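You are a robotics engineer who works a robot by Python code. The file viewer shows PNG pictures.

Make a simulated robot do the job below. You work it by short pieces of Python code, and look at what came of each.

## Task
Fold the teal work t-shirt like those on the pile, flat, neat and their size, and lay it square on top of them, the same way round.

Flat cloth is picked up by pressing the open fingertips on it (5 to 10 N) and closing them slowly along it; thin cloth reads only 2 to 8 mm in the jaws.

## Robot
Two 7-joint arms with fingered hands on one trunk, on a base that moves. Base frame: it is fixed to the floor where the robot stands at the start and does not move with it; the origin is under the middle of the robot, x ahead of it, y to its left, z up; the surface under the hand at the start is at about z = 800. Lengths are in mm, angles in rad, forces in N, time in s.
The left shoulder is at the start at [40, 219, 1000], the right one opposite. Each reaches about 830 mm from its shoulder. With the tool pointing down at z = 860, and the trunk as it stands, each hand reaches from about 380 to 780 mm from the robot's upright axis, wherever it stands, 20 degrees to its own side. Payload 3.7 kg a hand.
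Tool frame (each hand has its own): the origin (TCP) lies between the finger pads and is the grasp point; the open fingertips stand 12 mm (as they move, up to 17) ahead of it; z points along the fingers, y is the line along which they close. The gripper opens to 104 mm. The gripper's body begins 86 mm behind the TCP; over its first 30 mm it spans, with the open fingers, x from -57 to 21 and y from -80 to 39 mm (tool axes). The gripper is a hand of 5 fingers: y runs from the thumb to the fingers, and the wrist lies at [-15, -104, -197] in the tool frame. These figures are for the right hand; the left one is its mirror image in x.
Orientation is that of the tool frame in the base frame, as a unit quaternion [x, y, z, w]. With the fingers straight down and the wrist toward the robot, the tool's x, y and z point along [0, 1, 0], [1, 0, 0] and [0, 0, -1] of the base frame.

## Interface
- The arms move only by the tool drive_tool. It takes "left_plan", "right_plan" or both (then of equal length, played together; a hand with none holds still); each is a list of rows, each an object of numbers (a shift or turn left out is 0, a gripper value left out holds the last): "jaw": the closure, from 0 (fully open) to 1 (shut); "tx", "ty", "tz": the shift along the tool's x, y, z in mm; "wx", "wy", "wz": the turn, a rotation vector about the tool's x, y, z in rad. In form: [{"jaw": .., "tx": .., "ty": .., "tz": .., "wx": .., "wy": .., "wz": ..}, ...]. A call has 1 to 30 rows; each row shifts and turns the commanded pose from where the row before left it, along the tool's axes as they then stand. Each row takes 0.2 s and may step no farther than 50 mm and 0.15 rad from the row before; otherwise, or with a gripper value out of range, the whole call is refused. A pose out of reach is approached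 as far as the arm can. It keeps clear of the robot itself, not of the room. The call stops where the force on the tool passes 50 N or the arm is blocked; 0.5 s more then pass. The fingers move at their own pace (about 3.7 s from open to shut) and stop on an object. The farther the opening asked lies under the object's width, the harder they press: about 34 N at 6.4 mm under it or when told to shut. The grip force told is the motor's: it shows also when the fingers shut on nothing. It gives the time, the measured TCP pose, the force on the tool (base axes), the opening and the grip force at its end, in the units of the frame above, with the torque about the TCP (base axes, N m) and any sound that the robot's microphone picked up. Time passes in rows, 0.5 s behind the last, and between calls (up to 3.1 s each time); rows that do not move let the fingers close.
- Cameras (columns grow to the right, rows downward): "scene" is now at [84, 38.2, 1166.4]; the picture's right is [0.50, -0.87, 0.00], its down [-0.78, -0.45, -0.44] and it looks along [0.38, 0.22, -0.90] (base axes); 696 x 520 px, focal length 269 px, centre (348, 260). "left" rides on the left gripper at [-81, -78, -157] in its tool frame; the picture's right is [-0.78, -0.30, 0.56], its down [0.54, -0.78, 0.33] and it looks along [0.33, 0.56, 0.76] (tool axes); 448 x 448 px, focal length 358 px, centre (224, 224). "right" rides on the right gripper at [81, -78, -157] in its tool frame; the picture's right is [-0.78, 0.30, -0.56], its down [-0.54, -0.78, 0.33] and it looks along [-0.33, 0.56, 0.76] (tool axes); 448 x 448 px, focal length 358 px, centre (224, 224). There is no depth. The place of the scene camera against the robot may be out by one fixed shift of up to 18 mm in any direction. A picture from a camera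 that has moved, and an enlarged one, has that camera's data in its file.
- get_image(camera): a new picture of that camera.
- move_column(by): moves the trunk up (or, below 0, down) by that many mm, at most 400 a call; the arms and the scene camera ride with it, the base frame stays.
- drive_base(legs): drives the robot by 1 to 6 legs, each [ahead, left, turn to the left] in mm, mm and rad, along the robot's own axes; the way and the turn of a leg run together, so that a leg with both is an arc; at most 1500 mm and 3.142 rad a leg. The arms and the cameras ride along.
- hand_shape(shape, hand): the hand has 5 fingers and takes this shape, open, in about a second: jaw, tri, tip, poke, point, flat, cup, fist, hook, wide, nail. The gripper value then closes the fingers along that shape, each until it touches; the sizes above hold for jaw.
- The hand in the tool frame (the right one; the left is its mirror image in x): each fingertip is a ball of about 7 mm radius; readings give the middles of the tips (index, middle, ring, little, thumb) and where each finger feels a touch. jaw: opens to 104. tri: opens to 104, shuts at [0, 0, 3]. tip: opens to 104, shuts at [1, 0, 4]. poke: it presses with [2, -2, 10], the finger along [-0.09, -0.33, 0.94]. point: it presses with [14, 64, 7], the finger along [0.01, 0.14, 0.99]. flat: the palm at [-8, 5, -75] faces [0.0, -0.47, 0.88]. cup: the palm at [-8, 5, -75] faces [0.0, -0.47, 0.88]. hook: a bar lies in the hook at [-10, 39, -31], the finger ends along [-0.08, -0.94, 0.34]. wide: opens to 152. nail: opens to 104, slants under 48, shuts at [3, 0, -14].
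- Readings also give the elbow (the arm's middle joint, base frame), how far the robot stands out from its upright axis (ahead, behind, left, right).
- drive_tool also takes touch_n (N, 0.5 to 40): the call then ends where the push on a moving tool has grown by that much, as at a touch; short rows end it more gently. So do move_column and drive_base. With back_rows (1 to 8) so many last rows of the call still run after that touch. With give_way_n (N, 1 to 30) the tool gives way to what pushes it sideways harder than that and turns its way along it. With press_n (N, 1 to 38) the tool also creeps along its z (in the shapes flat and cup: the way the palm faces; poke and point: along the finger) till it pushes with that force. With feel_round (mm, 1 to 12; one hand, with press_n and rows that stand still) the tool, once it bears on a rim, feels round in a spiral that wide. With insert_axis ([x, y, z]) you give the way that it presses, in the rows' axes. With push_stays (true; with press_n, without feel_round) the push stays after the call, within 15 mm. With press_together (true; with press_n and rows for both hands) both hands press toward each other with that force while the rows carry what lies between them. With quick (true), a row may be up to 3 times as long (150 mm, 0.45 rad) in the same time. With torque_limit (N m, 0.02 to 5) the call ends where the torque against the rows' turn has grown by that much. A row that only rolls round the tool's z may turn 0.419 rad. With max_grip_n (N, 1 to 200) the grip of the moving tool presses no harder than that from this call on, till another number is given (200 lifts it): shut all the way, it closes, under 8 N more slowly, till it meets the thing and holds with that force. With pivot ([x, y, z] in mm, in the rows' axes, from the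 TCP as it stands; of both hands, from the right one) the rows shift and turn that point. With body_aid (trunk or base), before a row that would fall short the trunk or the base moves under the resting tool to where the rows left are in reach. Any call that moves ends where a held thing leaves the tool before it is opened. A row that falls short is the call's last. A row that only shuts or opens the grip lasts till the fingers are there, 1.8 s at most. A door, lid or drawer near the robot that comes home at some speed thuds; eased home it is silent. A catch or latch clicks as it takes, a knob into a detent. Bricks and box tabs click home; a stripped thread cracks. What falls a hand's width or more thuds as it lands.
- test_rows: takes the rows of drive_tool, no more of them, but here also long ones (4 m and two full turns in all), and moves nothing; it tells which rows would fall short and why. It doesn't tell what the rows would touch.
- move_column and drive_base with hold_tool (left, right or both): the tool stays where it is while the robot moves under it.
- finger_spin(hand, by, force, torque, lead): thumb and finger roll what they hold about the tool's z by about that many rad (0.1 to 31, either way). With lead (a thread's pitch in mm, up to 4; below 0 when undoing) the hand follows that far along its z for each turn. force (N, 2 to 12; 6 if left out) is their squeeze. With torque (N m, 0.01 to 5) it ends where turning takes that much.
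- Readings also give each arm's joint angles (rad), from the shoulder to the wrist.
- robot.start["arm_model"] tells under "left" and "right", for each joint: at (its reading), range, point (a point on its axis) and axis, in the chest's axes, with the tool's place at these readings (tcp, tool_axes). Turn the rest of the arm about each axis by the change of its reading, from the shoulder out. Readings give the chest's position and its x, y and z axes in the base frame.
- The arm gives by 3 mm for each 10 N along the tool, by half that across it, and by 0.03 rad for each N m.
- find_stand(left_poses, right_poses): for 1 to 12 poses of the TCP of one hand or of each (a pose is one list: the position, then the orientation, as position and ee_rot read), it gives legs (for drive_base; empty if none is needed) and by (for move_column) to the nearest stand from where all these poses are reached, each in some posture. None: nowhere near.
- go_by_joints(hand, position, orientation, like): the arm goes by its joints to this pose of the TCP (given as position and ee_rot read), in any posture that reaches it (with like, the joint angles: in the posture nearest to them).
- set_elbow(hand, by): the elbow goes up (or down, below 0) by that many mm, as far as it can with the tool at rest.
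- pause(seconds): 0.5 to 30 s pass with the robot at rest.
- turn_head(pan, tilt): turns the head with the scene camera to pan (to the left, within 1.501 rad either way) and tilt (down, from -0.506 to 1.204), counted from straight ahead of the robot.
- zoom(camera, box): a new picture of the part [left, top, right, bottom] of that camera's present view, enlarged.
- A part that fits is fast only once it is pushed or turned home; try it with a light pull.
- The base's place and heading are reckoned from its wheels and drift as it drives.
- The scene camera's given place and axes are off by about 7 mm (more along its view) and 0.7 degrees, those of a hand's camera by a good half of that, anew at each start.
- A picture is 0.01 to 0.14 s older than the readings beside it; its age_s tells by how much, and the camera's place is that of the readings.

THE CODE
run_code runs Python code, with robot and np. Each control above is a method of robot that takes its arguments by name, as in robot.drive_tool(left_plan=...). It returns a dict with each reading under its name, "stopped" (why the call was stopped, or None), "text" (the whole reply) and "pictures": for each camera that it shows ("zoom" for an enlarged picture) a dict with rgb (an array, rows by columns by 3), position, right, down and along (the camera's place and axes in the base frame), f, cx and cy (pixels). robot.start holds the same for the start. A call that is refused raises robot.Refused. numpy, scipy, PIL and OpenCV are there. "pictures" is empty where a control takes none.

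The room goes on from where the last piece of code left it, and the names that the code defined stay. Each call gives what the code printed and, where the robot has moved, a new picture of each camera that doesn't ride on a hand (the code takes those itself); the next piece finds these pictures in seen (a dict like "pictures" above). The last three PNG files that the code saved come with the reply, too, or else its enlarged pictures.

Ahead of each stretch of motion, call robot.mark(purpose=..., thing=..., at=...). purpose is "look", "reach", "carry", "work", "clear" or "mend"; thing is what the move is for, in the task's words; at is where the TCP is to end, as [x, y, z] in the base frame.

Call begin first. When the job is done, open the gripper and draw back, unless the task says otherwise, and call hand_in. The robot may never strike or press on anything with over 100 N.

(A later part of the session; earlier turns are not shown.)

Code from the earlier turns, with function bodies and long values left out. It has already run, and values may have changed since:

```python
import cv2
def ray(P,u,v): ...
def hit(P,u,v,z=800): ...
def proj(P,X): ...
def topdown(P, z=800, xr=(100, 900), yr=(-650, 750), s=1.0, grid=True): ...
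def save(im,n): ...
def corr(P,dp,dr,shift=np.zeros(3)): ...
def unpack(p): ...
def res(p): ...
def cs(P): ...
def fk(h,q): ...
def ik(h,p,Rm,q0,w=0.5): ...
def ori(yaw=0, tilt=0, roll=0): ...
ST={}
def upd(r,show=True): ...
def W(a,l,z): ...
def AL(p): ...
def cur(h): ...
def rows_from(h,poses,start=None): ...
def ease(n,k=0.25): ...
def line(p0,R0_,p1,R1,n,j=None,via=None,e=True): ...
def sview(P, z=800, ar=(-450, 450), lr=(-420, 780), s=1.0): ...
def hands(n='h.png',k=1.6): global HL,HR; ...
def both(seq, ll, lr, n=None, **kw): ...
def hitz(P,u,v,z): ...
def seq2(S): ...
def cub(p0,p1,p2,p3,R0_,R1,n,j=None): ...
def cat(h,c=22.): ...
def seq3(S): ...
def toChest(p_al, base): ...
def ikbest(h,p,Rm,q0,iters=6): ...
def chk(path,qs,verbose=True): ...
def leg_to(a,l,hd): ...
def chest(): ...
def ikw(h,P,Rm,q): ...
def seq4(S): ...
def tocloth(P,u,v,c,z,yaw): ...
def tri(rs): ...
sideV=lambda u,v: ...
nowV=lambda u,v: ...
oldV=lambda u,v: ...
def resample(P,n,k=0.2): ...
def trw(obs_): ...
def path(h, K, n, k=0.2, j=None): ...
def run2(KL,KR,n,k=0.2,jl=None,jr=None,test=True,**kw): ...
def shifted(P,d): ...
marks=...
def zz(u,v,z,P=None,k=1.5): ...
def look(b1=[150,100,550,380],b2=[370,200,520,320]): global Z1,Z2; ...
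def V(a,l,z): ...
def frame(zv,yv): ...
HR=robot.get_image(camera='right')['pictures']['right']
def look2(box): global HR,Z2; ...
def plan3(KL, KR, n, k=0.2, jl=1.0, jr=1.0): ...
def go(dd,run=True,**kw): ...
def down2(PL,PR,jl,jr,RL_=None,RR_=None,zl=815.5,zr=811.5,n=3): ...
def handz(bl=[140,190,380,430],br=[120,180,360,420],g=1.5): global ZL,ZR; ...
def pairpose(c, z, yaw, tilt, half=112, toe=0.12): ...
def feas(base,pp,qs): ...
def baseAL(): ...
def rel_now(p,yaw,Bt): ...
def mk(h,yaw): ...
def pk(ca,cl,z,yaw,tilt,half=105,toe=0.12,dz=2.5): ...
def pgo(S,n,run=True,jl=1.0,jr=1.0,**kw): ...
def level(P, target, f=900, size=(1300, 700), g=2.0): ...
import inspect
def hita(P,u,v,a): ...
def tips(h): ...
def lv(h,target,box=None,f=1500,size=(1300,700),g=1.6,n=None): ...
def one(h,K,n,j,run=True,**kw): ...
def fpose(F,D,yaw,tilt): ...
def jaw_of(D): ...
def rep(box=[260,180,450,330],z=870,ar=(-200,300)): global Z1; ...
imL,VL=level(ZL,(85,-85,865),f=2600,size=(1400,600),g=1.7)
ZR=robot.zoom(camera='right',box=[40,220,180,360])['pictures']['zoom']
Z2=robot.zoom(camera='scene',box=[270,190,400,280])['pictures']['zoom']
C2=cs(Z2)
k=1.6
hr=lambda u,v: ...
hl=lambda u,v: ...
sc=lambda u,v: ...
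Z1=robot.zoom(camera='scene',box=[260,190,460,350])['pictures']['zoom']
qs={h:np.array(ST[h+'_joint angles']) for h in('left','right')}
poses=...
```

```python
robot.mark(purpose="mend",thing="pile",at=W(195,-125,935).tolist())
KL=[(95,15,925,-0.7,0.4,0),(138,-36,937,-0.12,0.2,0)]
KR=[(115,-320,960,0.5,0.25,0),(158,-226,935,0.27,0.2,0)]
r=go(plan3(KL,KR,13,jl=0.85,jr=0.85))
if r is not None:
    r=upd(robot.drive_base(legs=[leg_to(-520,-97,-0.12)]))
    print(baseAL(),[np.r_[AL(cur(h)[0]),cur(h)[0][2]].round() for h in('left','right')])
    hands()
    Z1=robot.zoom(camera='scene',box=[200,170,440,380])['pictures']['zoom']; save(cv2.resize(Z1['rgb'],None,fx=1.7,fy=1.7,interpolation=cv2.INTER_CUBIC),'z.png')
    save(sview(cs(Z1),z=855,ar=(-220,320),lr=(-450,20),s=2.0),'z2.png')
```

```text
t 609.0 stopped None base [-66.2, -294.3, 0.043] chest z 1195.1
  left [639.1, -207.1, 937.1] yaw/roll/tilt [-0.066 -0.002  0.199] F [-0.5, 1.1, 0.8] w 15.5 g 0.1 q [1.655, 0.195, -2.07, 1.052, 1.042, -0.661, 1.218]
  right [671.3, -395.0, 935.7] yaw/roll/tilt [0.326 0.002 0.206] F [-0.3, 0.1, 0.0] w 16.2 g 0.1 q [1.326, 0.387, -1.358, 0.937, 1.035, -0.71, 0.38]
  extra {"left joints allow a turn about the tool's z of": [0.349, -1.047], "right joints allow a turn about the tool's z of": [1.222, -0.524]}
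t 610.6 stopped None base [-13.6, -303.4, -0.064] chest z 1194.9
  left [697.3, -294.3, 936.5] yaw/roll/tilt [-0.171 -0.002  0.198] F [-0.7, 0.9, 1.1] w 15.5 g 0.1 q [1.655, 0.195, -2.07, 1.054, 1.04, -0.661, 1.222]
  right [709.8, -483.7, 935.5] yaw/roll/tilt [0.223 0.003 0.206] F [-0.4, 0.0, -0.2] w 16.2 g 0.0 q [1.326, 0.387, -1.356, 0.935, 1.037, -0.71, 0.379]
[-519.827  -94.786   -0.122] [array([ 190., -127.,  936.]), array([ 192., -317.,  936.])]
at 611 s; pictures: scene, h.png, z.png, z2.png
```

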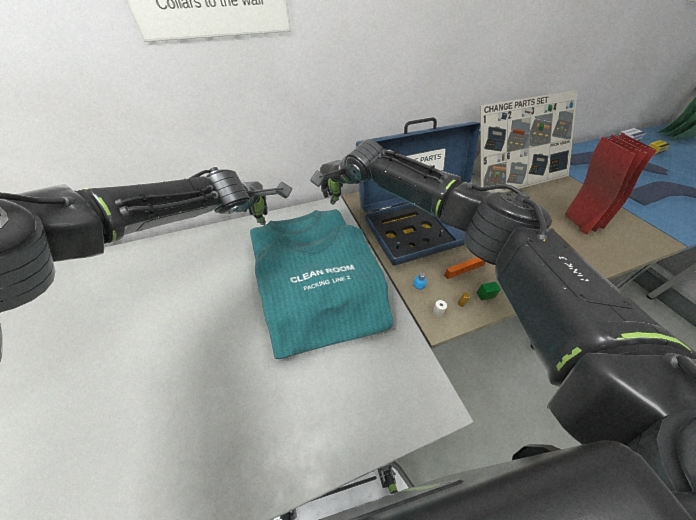

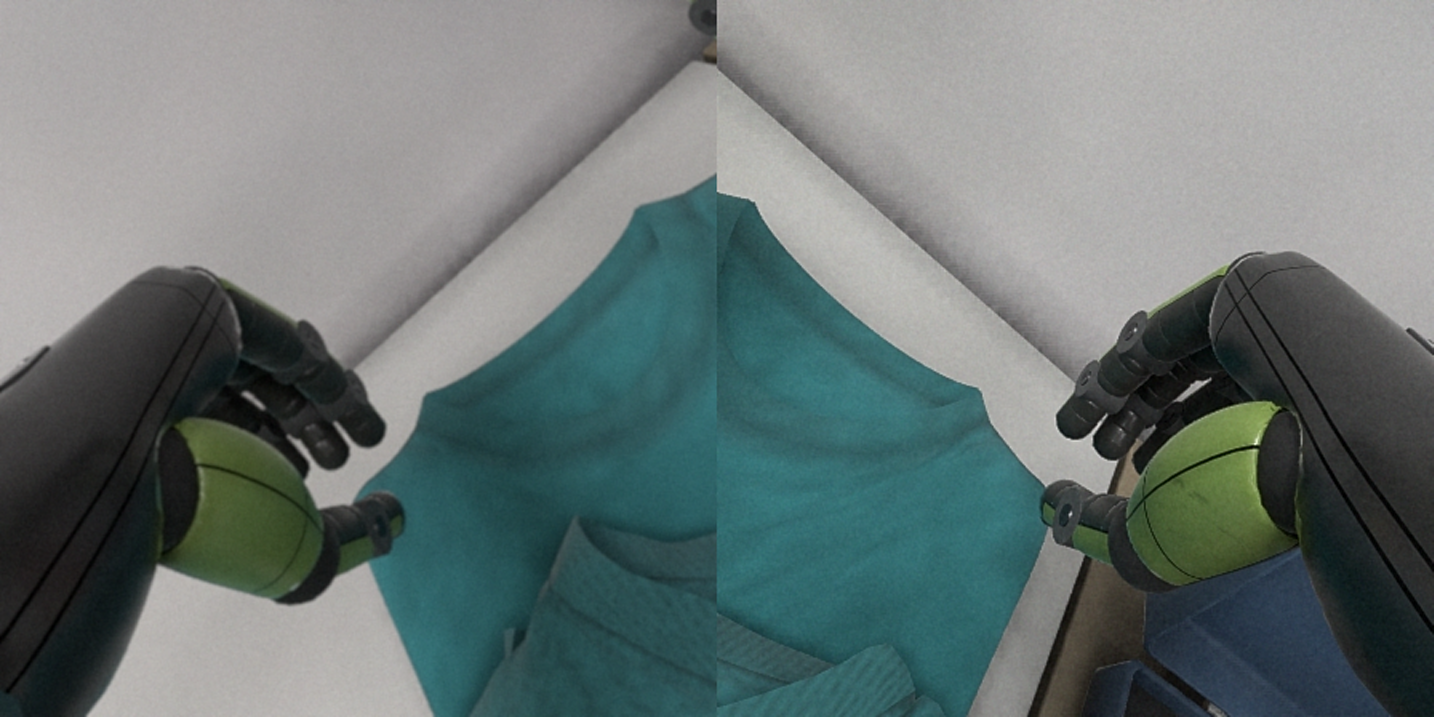

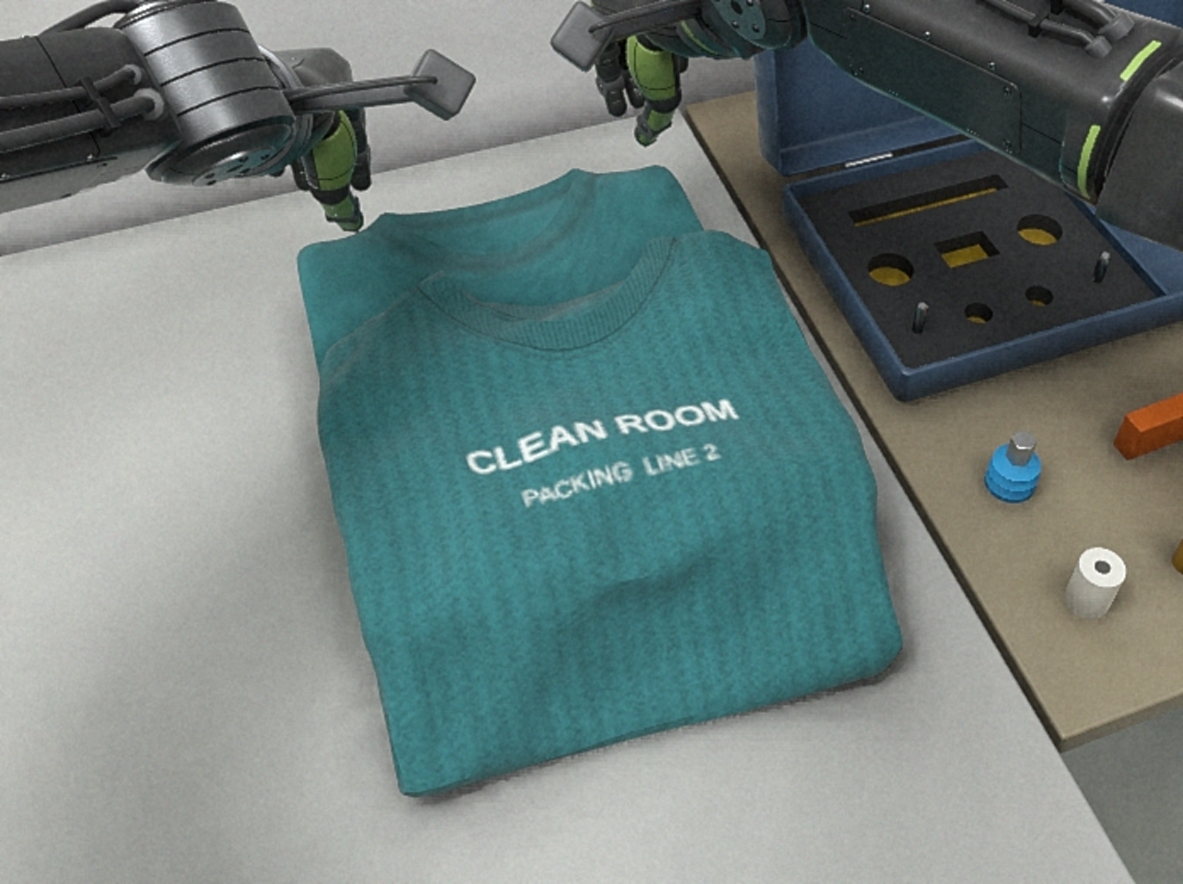

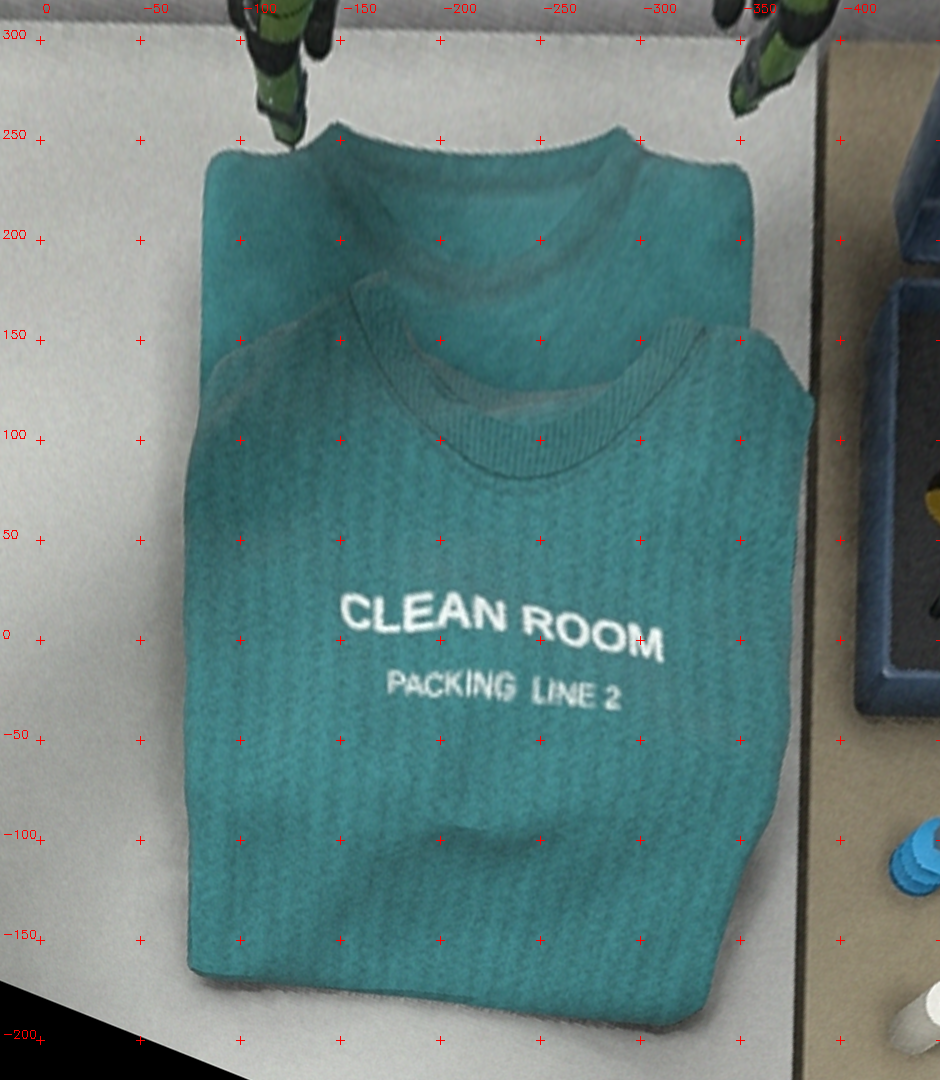

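```python
robot.mark(purpose="mend",thing="pile",at=W(164,-127,860).tolist())
pL,RL=cur('left'); pR,RR=cur('right')
Lp=line(pL,RL,W(200,-127,876),RL,5,0.85); Rp=line(pR,RR,W(200,-313,872),RR,5,0.85)
r=go(dict(left_plan=rows_from('left',Lp),right_plan=rows_from('right',Rp)))
Lp=[(W(200,-127,876-3*i),RL,0.85) for i in range(1,9)]; Rp=[(W(200,-313,872-3*i),RR,0.85) for i in range(1,9)]
r=upd(robot.drive_tool(left_plan=rows_from('left',Lp),right_plan=rows_from('right',Rp),touch_n=2.5))
pL,RL=cur('left'); pR,RR=cur('right'); d=W(-37,0,0)-W(0,0,0)
ss=[0,0,0,0.06,0.2,0.38,0.58,0.78,0.93,1.0]
r=upd(robot.drive_tool(left_plan=rows_from('left',[(pL+d*s,RL,0.85) for s in ss]),right_plan=rows_from('right',[(pR+d*s,RR,0.85) for s in ss]),press_n=6))
print([np.r_[AL(cur(h)[0]),cur(h)[0][2]].round() for h in('left','right')])
hands()
Z1=robot.zoom(camera='scene',box=[200,170,440,380])['pictures']['zoom']; save(cv2.resize(Z1['rgb'],None,fx=1.7,fy=1.7,interpolation=cv2.INTER_CUBIC),'z.png')
save(sview(cs(Z1),z=855,ar=(-250,290),lr=(-450,20),s=2.0),'z2.png')
```

```text
t 612.6 stopped None base [-13.7, -303.4, -0.064] chest z 1194.8
  left [706.6, -293.9, 876.9] yaw/roll/tilt [-0.171 -0.002  0.198] F [-0.6, 0.8, 1.1] w 15.8 g 0.1 q [1.491, 0.141, -2.014, 0.874, 0.958, -0.593, 1.182]
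  right [717.2, -479.2, 873.0] yaw/roll/tilt [0.223 0.004 0.207] F [-0.7, 0.2, -0.2] w 16.2 g 0.0 q [1.237, 0.284, -1.346, 0.733, 1.054, -0.576, 0.272]
  extra {'left_touch': [None, None, None, None, [-3.1, -19.8, 12.7]], "left joints allow a turn about the tool's z of": [0.175, -0.698], "right joints allow a turn about the tool's z of": [1.047, 0.0]}
t 613.5 stopped stopped in row 2 (left hand): the force on the tool changed by as much as was asked; the commanded pose now lies on the row's line, as far along as the tool got base [-13.7, -303.4, -0.064] chest z 1194.8
  left [706.6, -293.7, 876.4] yaw/roll/tilt [-0.171 -0.002  0.198] F [-0.3, 1.0, 1.1] w 16.6 g 0.1 q [1.487, 0.143, -2.009, 0.876, 0.953, -0.595, 1.18]
  right [717.5, -479.3, 871.3] yaw/roll/tilt [0.223 0.004 0.207] F [-0.4, 0.5, 0.0] w 16.2 g 0.0 q [1.234, 0.281, -1.342, 0.726, 1.056, -0.572, 0.267]
  extra {"left joints allow a turn about the tool's z of": [0.175, -0.698], "right joints allow a turn about the tool's z of": [1.047, 0.0], 'stopped in row 2 (left hand)': "the force on the tool changed by as much as was asked; the commanded pose now lies on the row's line, as far along as the tool got"}
t 616.0 stopped None base [-13.7, -303.4, -0.064] chest z 1195.2
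  left [671.4, -295.2, 871.4] yaw/roll/tilt [-0.17  -0.001  0.204] F [0.4, 0.8, 5.8] w 15.8 g 0.1 q [1.496, 0.222, -1.998, 1.098, 0.771, -0.689, 1.374]
  right [683.8, -479.8, 863.3] yaw/roll/tilt [0.223 0.005 0.211] F [0.2, 0.7, 6.7] w 17.4 g 0.0 q [1.178, 0.408, -1.347, 0.99, 0.874, -0.614, 0.489]
  extra {'left_touch': [None, None, None, None, [-2.7, -20.8, 12.1]], 'right_touch': [None, None, None, None, [5.0, -21.6, 12.0]], "left joints allow a turn about the tool's z of": [0.349, -1.047], "right joints allow a turn about the tool's z of": [1.396, -0.175]}
[array([ 164., -127.,  871.]), array([ 166., -312.,  863.])]
at 618 s; pictures: scene, h.png, z.png, z2.png
```

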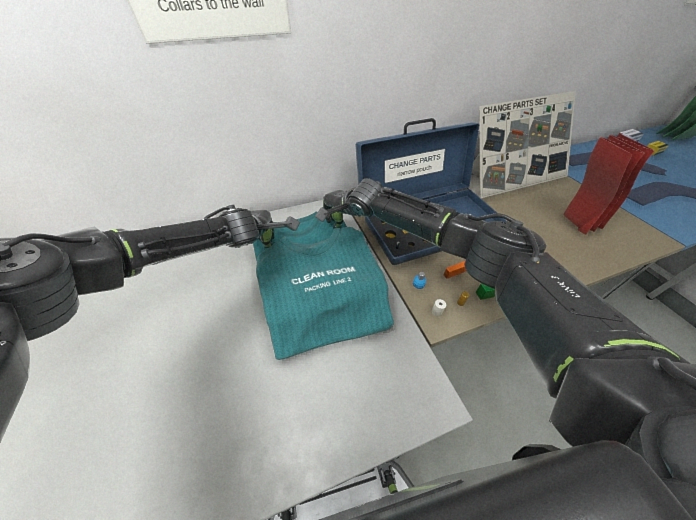

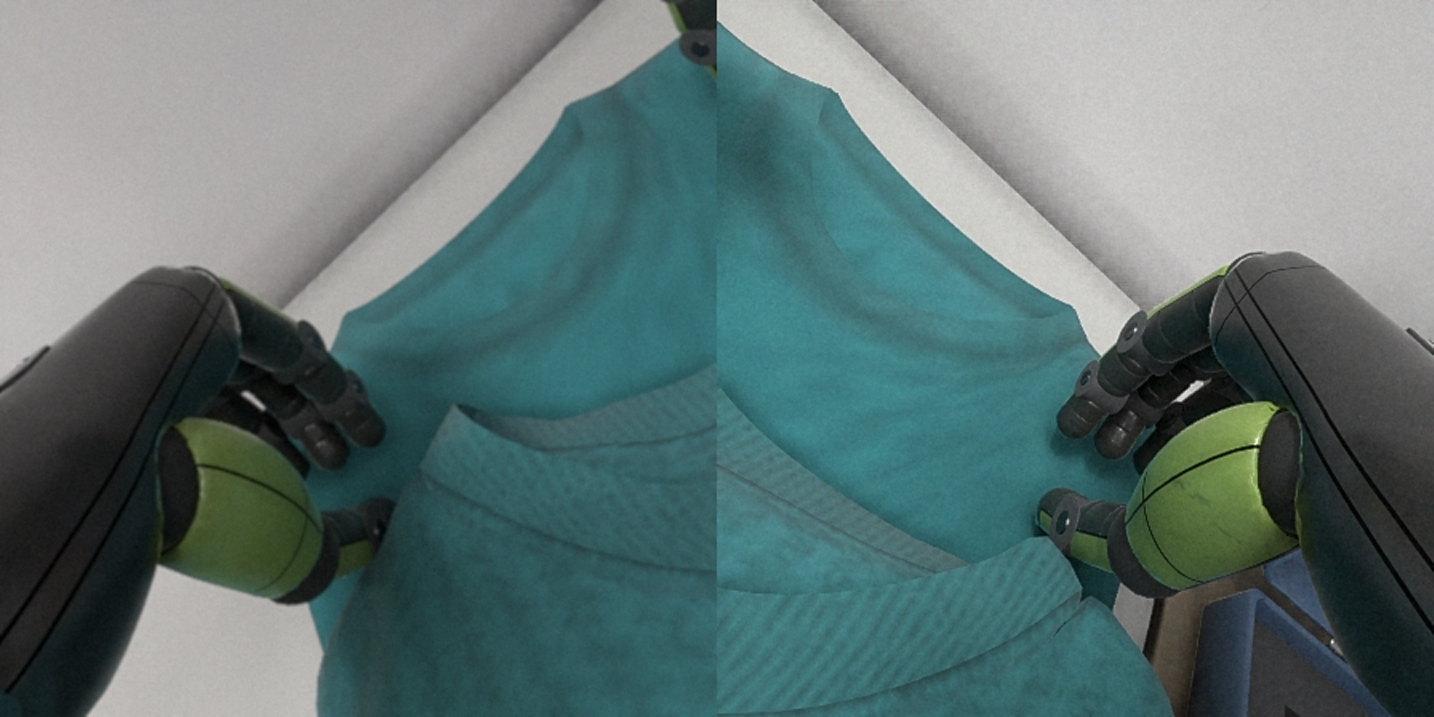

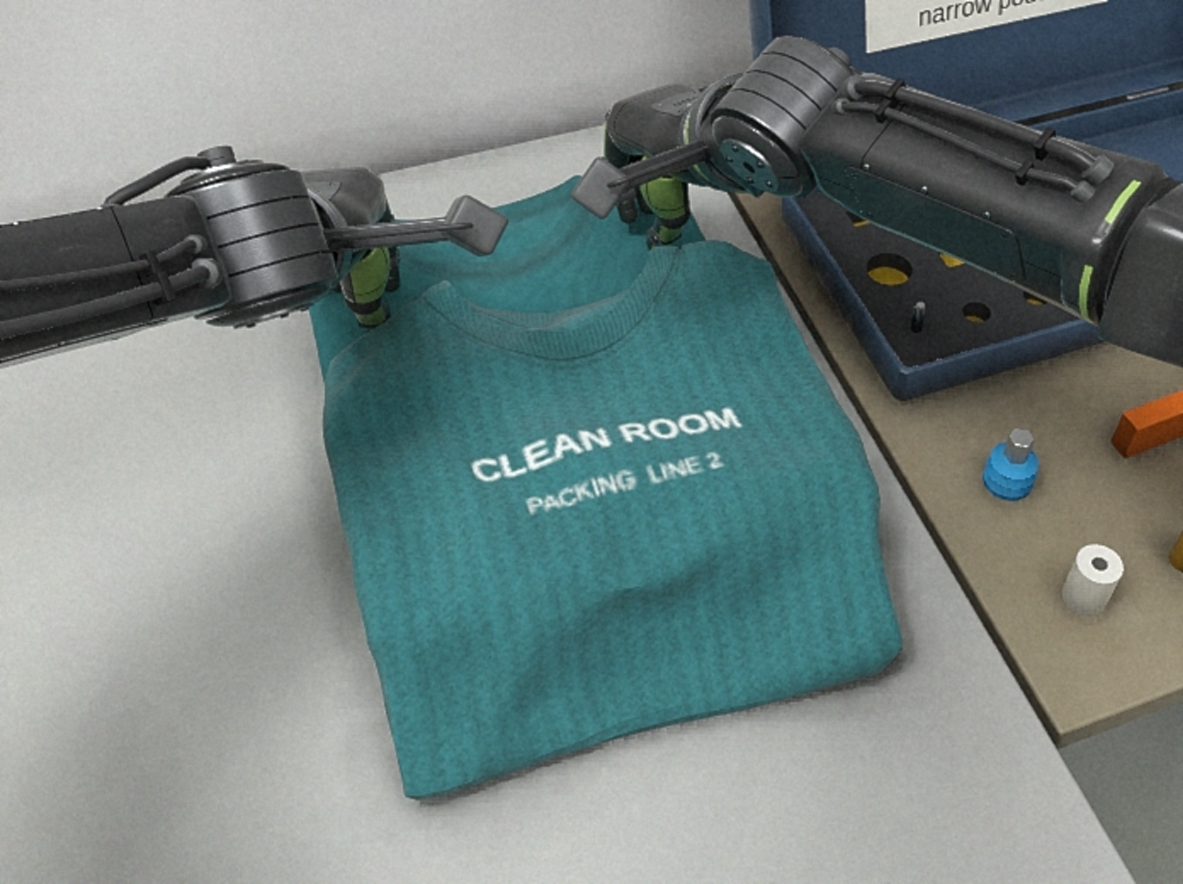

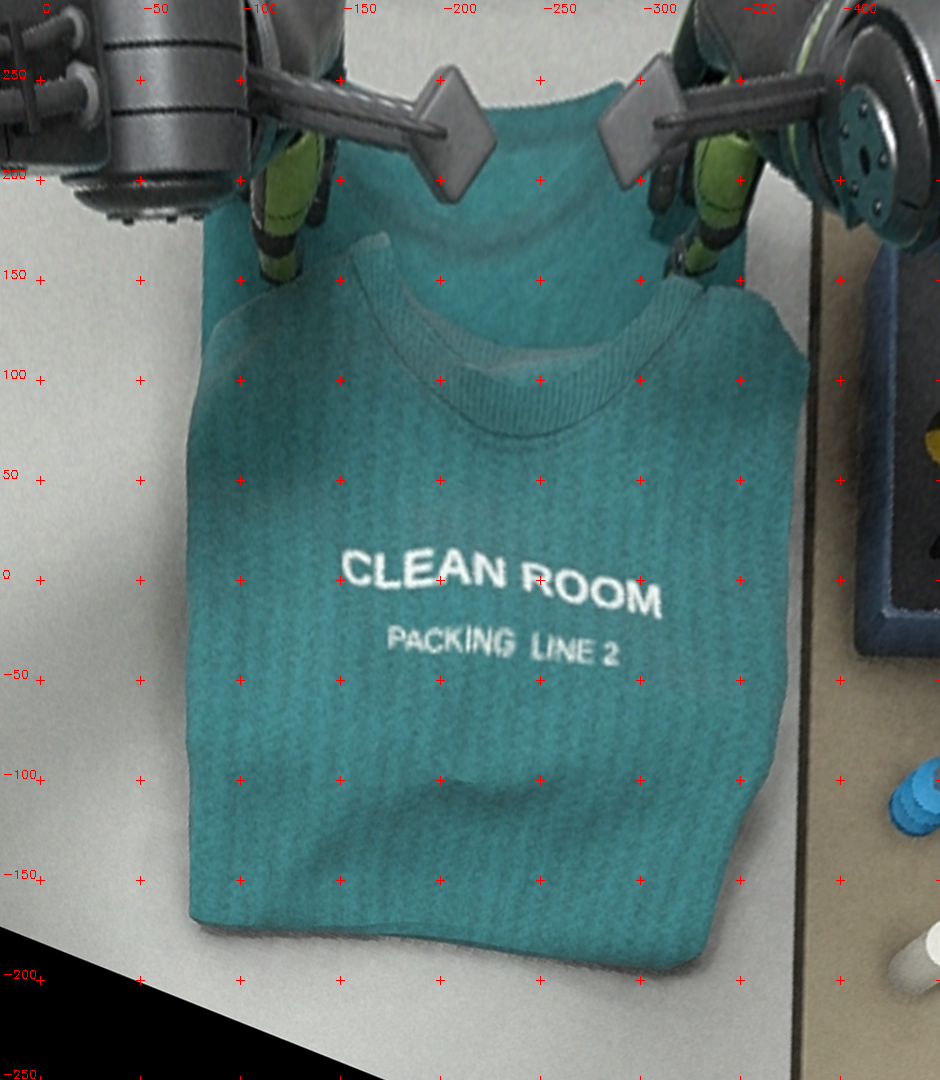

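```python
robot.mark(purpose="mend",thing="teal work t-shirt",at=W(68,-113,880).tolist())
KL=[(176,-124,895,-0.23,0.2,0),(150,-118,932,-0.2,0.1,0),(68,-113,922,-0.16,-0.1,0)]
KR=[(176,-316,890,0.165,0.2,0),(152,-328,932,0.12,0.1,0),(72,-338,925,0.04,-0.1,0)]
j=np.r_[[0.85]*2,np.linspace(0.8,0.27,11)]
r=go(plan3(KL,KR,13,jl=j,jr=j))
hands()
Z1=robot.zoom(camera='scene',box=[200,170,440,380])['pictures']['zoom']; save(cv2.resize(Z1['rgb'],None,fx=1.7,fy=1.7,interpolation=cv2.INTER_CUBIC),'z.png')
save(np.hstack([marks('left',HL,880,(-30,170),(-200,-40),s=4),marks('right',HR,880,(-30,170),(-410,-250),s=4)]),'z2.png')
```

```text
t 621.7 stopped None base [-13.7, -303.4, -0.064] chest z 1195.6
  left [574.4, -287.2, 918.9] yaw/roll/tilt [-0.103 -0.002 -0.099] F [0.1, 0.8, 0.6] w 75.8 g 0.0 q [1.677, 0.328, -1.962, 1.436, 1.169, -1.002, 1.276]
  right [591.0, -511.7, 920.2] yaw/roll/tilt [ 0.095 -0.002 -0.109] F [-0.2, 0.4, -0.2] w 76.3 g 0.1 q [1.302, 0.597, -1.346, 1.368, 1.021, -1.148, 0.648]
  extra {"left joints allow a turn about the tool's z of": [1.745, -1.396], "right joints allow a turn about the tool's z of": [1.745, -1.222]}
at 622 s; pictures: scene, h.png, z.png, z2.png
```

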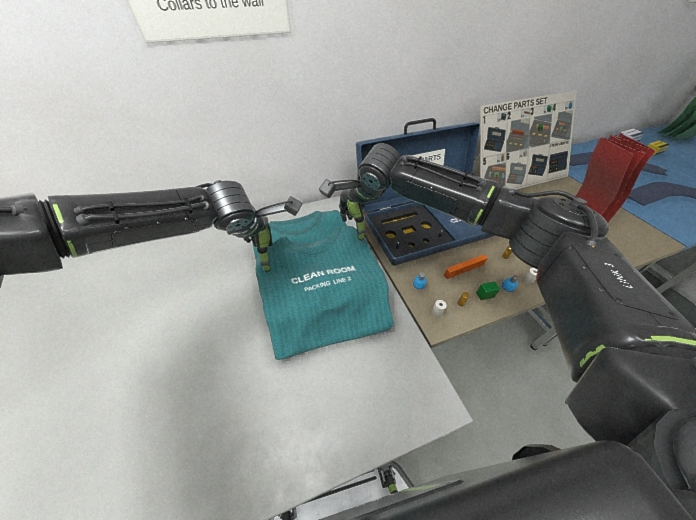

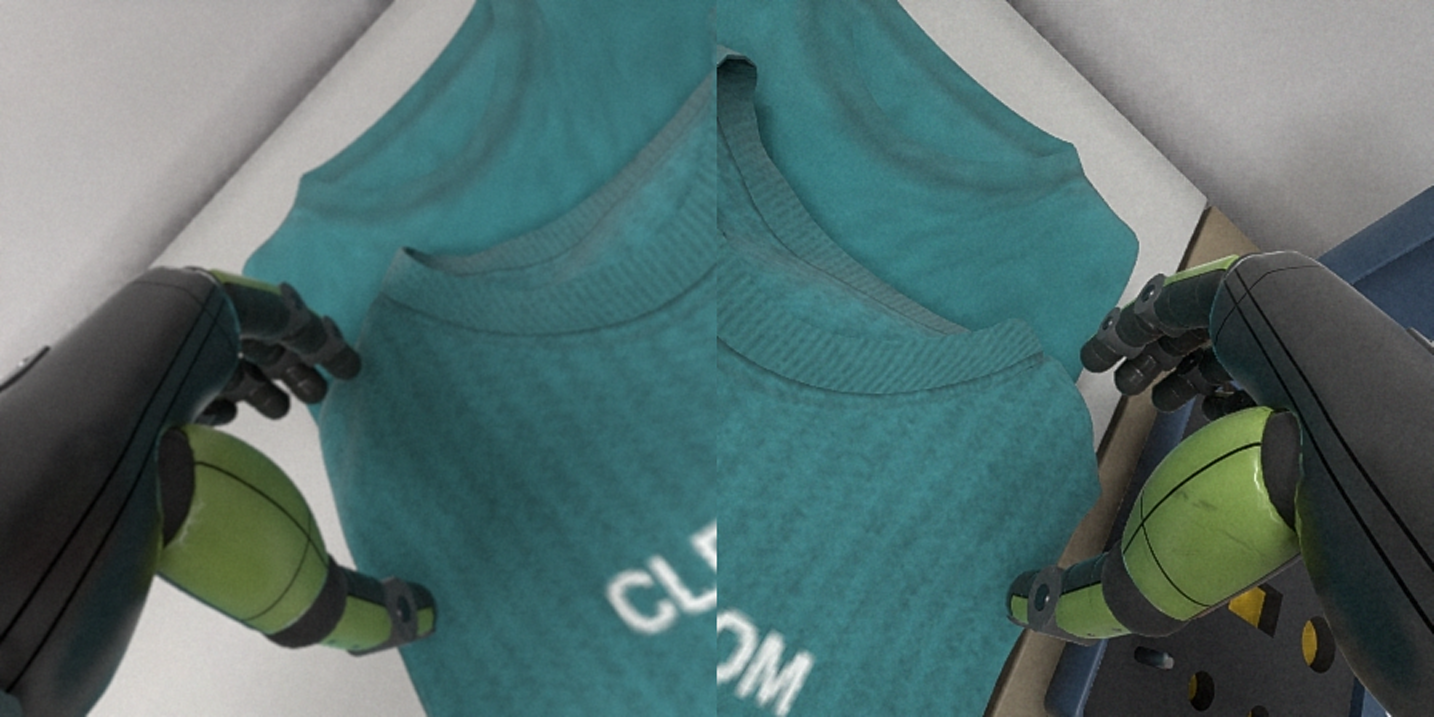

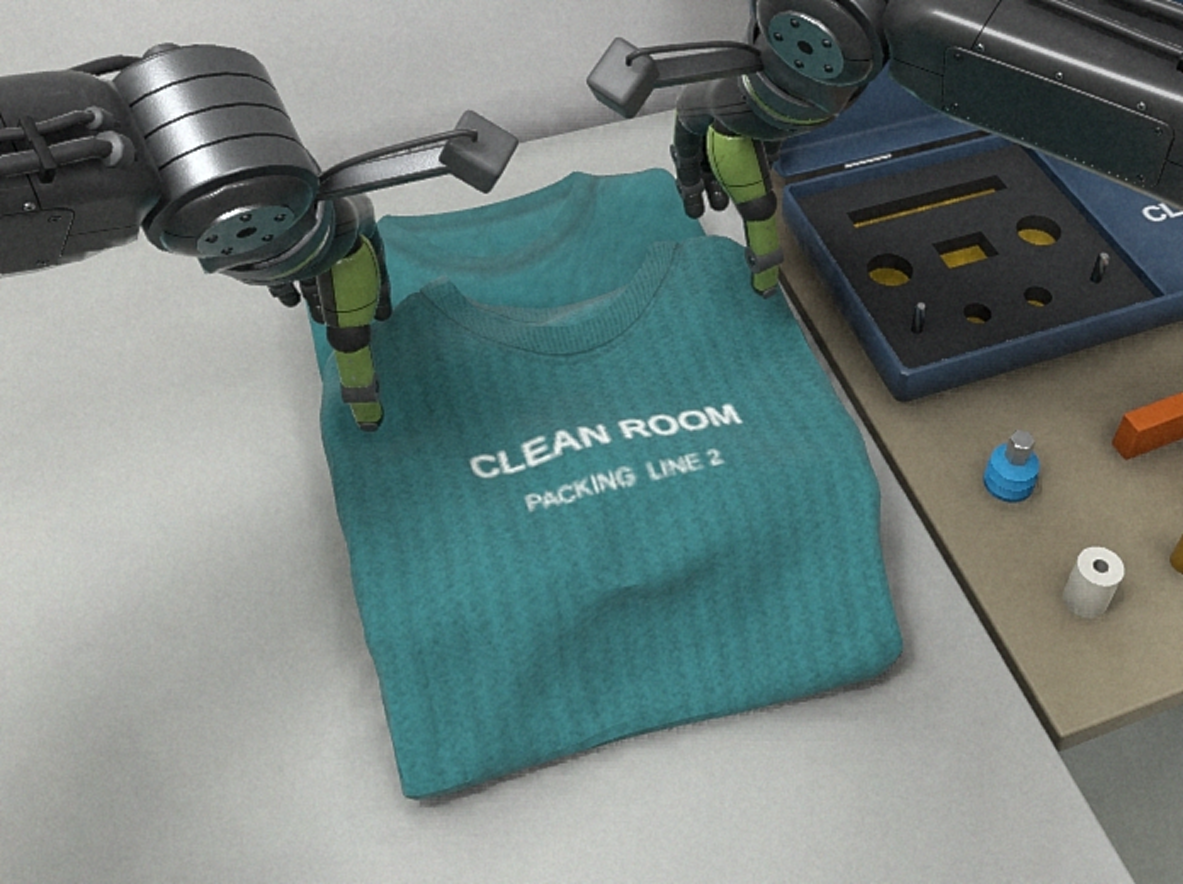

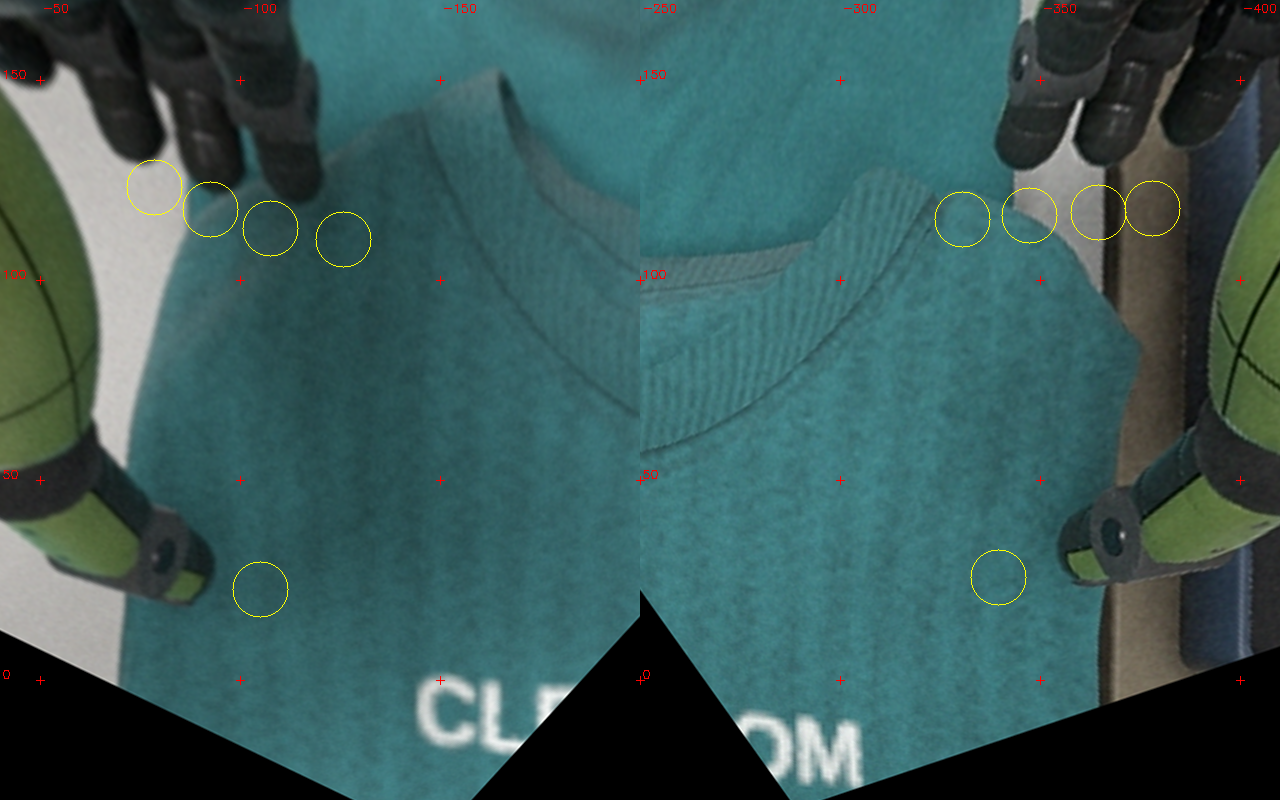

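```python
r=go(plan3([(70,-113,880,-0.16,-0.1,0)],[(81,-335,872,0.04,-0.14,0)],6,jl=0.27,jr=0.27))
pL,RL=cur('left'); pR,RR=cur('right')
n=14; Lp=[];Rp=[]
for i in range(1,n+3):
    s=min(i/n,1); jj=min(1.0,0.27+0.73*s)
    Lp.append((pL+[0,0,3*s],RL,jj)); Rp.append((pR+[0,0,4*s],RR,jj))
r=go(dict(left_plan=rows_from('left',Lp),right_plan=rows_from('right',Rp)),max_grip_n=14)
hands()
Z1=robot.zoom(camera='scene',box=[200,170,440,380])['pictures']['zoom']; save(cv2.resize(Z1['rgb'],None,fx=1.7,fy=1.7,interpolation=cv2.INTER_CUBIC),'z.png')
```

```text
t 623.4 stopped None base [-13.8, -303.3, -0.064] chest z 1195.4
  left [576.3, -287.5, 882.7] yaw/roll/tilt [-0.101  0.001 -0.099] F [-0.7, 1.6, 7.1] w 75.8 g 0.0 q [1.602, 0.307, -1.974, 1.384, 1.108, -0.96, 1.293]
  right [600.5, -507.9, 872.0] yaw/roll/tilt [ 0.106 -0.001 -0.133] F [-0.3, 0.6, 0.0] w 76.3 g 0.0 q [1.253, 0.529, -1.389, 1.225, 1.026, -1.054, 0.593]
  extra {"left joints allow a turn about the tool's z of": [1.571, -1.396], "right joints allow a turn about the tool's z of": [1.396, -1.047]}
t 631.6 stopped None base [-13.7, -303.4, -0.064] chest z 1197.5
  left [576.3, -287.6, 883.2] yaw/roll/tilt [-0.103  0.    -0.108] F [0.9, 0.8, 3.2] w 10.1 g 13.8 q [1.607, 0.302, -1.984, 1.379, 1.122, -0.955, 1.29]
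  right [601.3, -508.8, 875.9] yaw/roll/tilt [ 0.104 -0.    -0.132] F [-0.8, 0.6, 0.6] w 12.0 g 13.9 q [1.257, 0.531, -1.386, 1.227, 1.028, -1.058, 0.593]
  extra {'left_mean force': [0.76, 0.68, 2.88], 'right_mean force': [-0.75, 0.7, 0.43], "left joints allow a turn about the tool's z of": [1.571, -1.396], "right joints allow a turn about the tool's z of": [1.396, -1.047]}
at 632 s; pictures: scene, h.png, z.png
```

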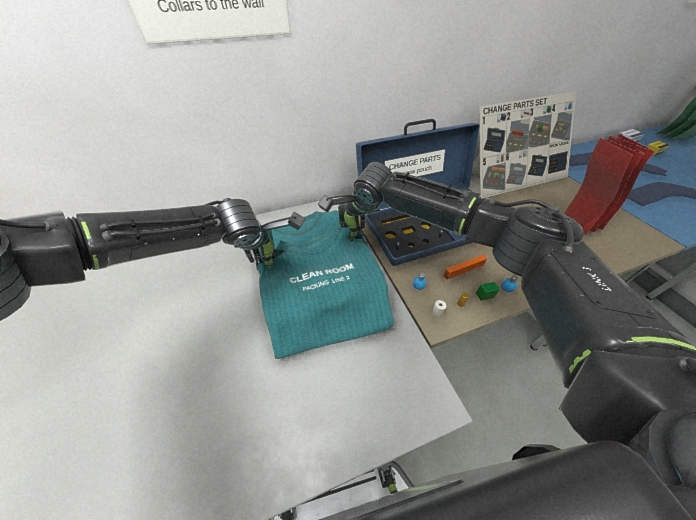

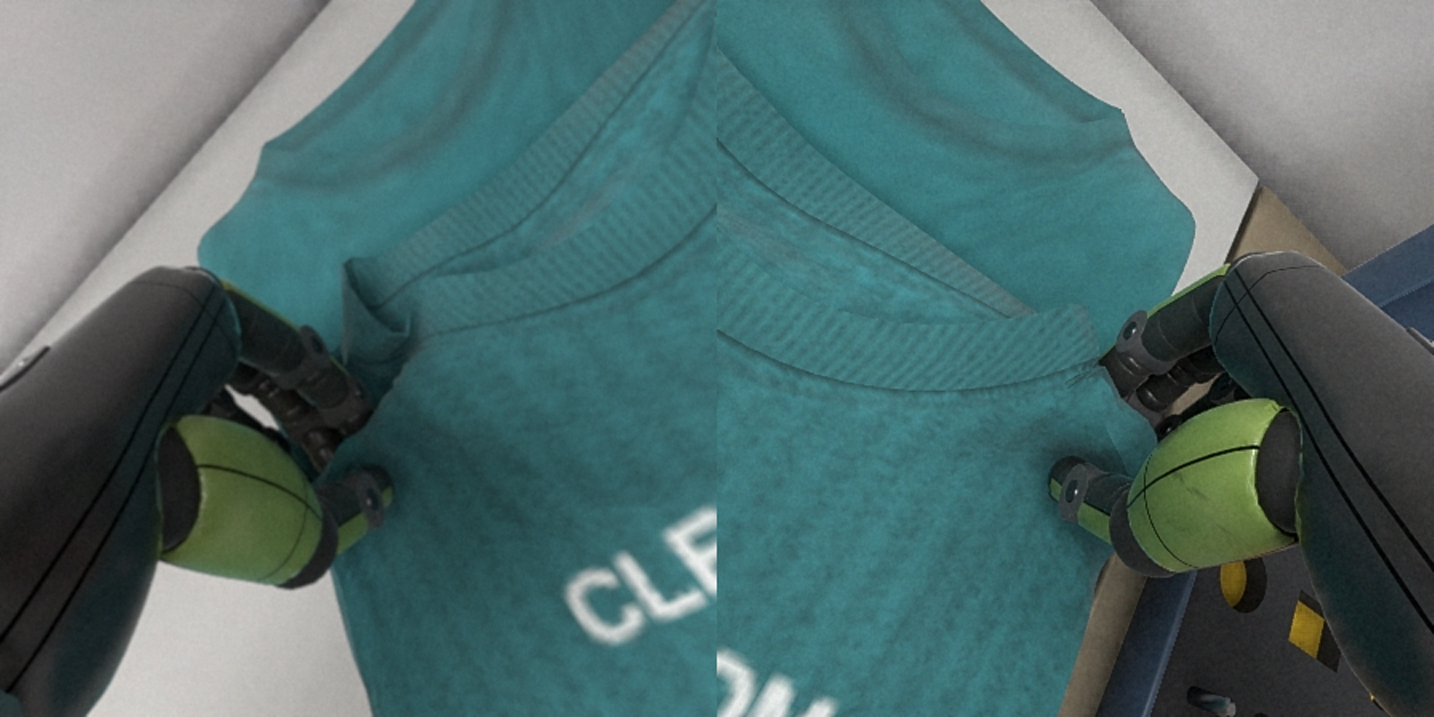

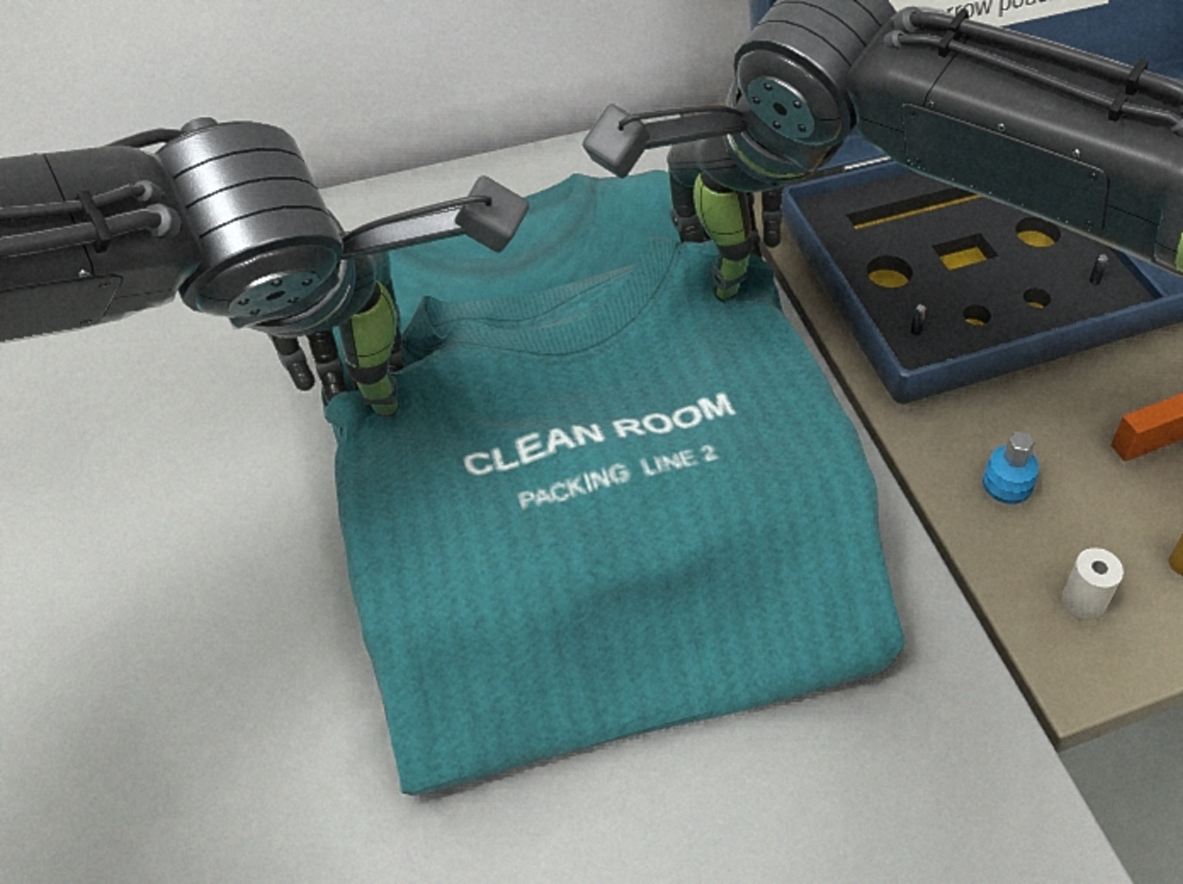

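```python
robot.mark(purpose="mend",thing="teal work t-shirt",at=W(122,-112,950).tolist())
r=go(plan3([(85,-113,915,-0.16,0.05,0),(122,-111,952,-0.15,0.22,0)],[(97,-335,908,0.05,0.03,0),(138,-334,945,0.06,0.22,0)],11))
hands()
Z1=robot.zoom(camera='scene',box=[200,170,440,380])['pictures']['zoom']; save(cv2.resize(Z1['rgb'],None,fx=1.7,fy=1.7,interpolation=cv2.INTER_CUBIC),'z.png')
save(sview(cs(Z1),z=855,ar=(-220,320),lr=(-450,20),s=2.0),'z2.png')
```

```text
t 634.9 stopped None base [-13.7, -303.4, -0.064] chest z 1194.9
  left [627.5, -281.8, 952.1] yaw/roll/tilt [-0.093  0.001  0.228] F [-0.7, 0.8, 0.4] w 6.9 g 13.9 q [1.695, 0.36, -1.993, 1.494, 0.757, -0.948, 1.545]
  right [657.8, -503.3, 944.8] yaw/roll/tilt [0.117 0.    0.217] F [-0.7, 0.7, -0.5] w 10.9 g 13.7 q [1.269, 0.576, -1.321, 1.325, 0.775, -0.867, 0.73]
  extra {"left joints allow a turn about the tool's z of": [0.698, -1.571], "right joints allow a turn about the tool's z of": [1.745, -1.222]}
at 635 s; pictures: scene, h.png, z.png, z2.png
```

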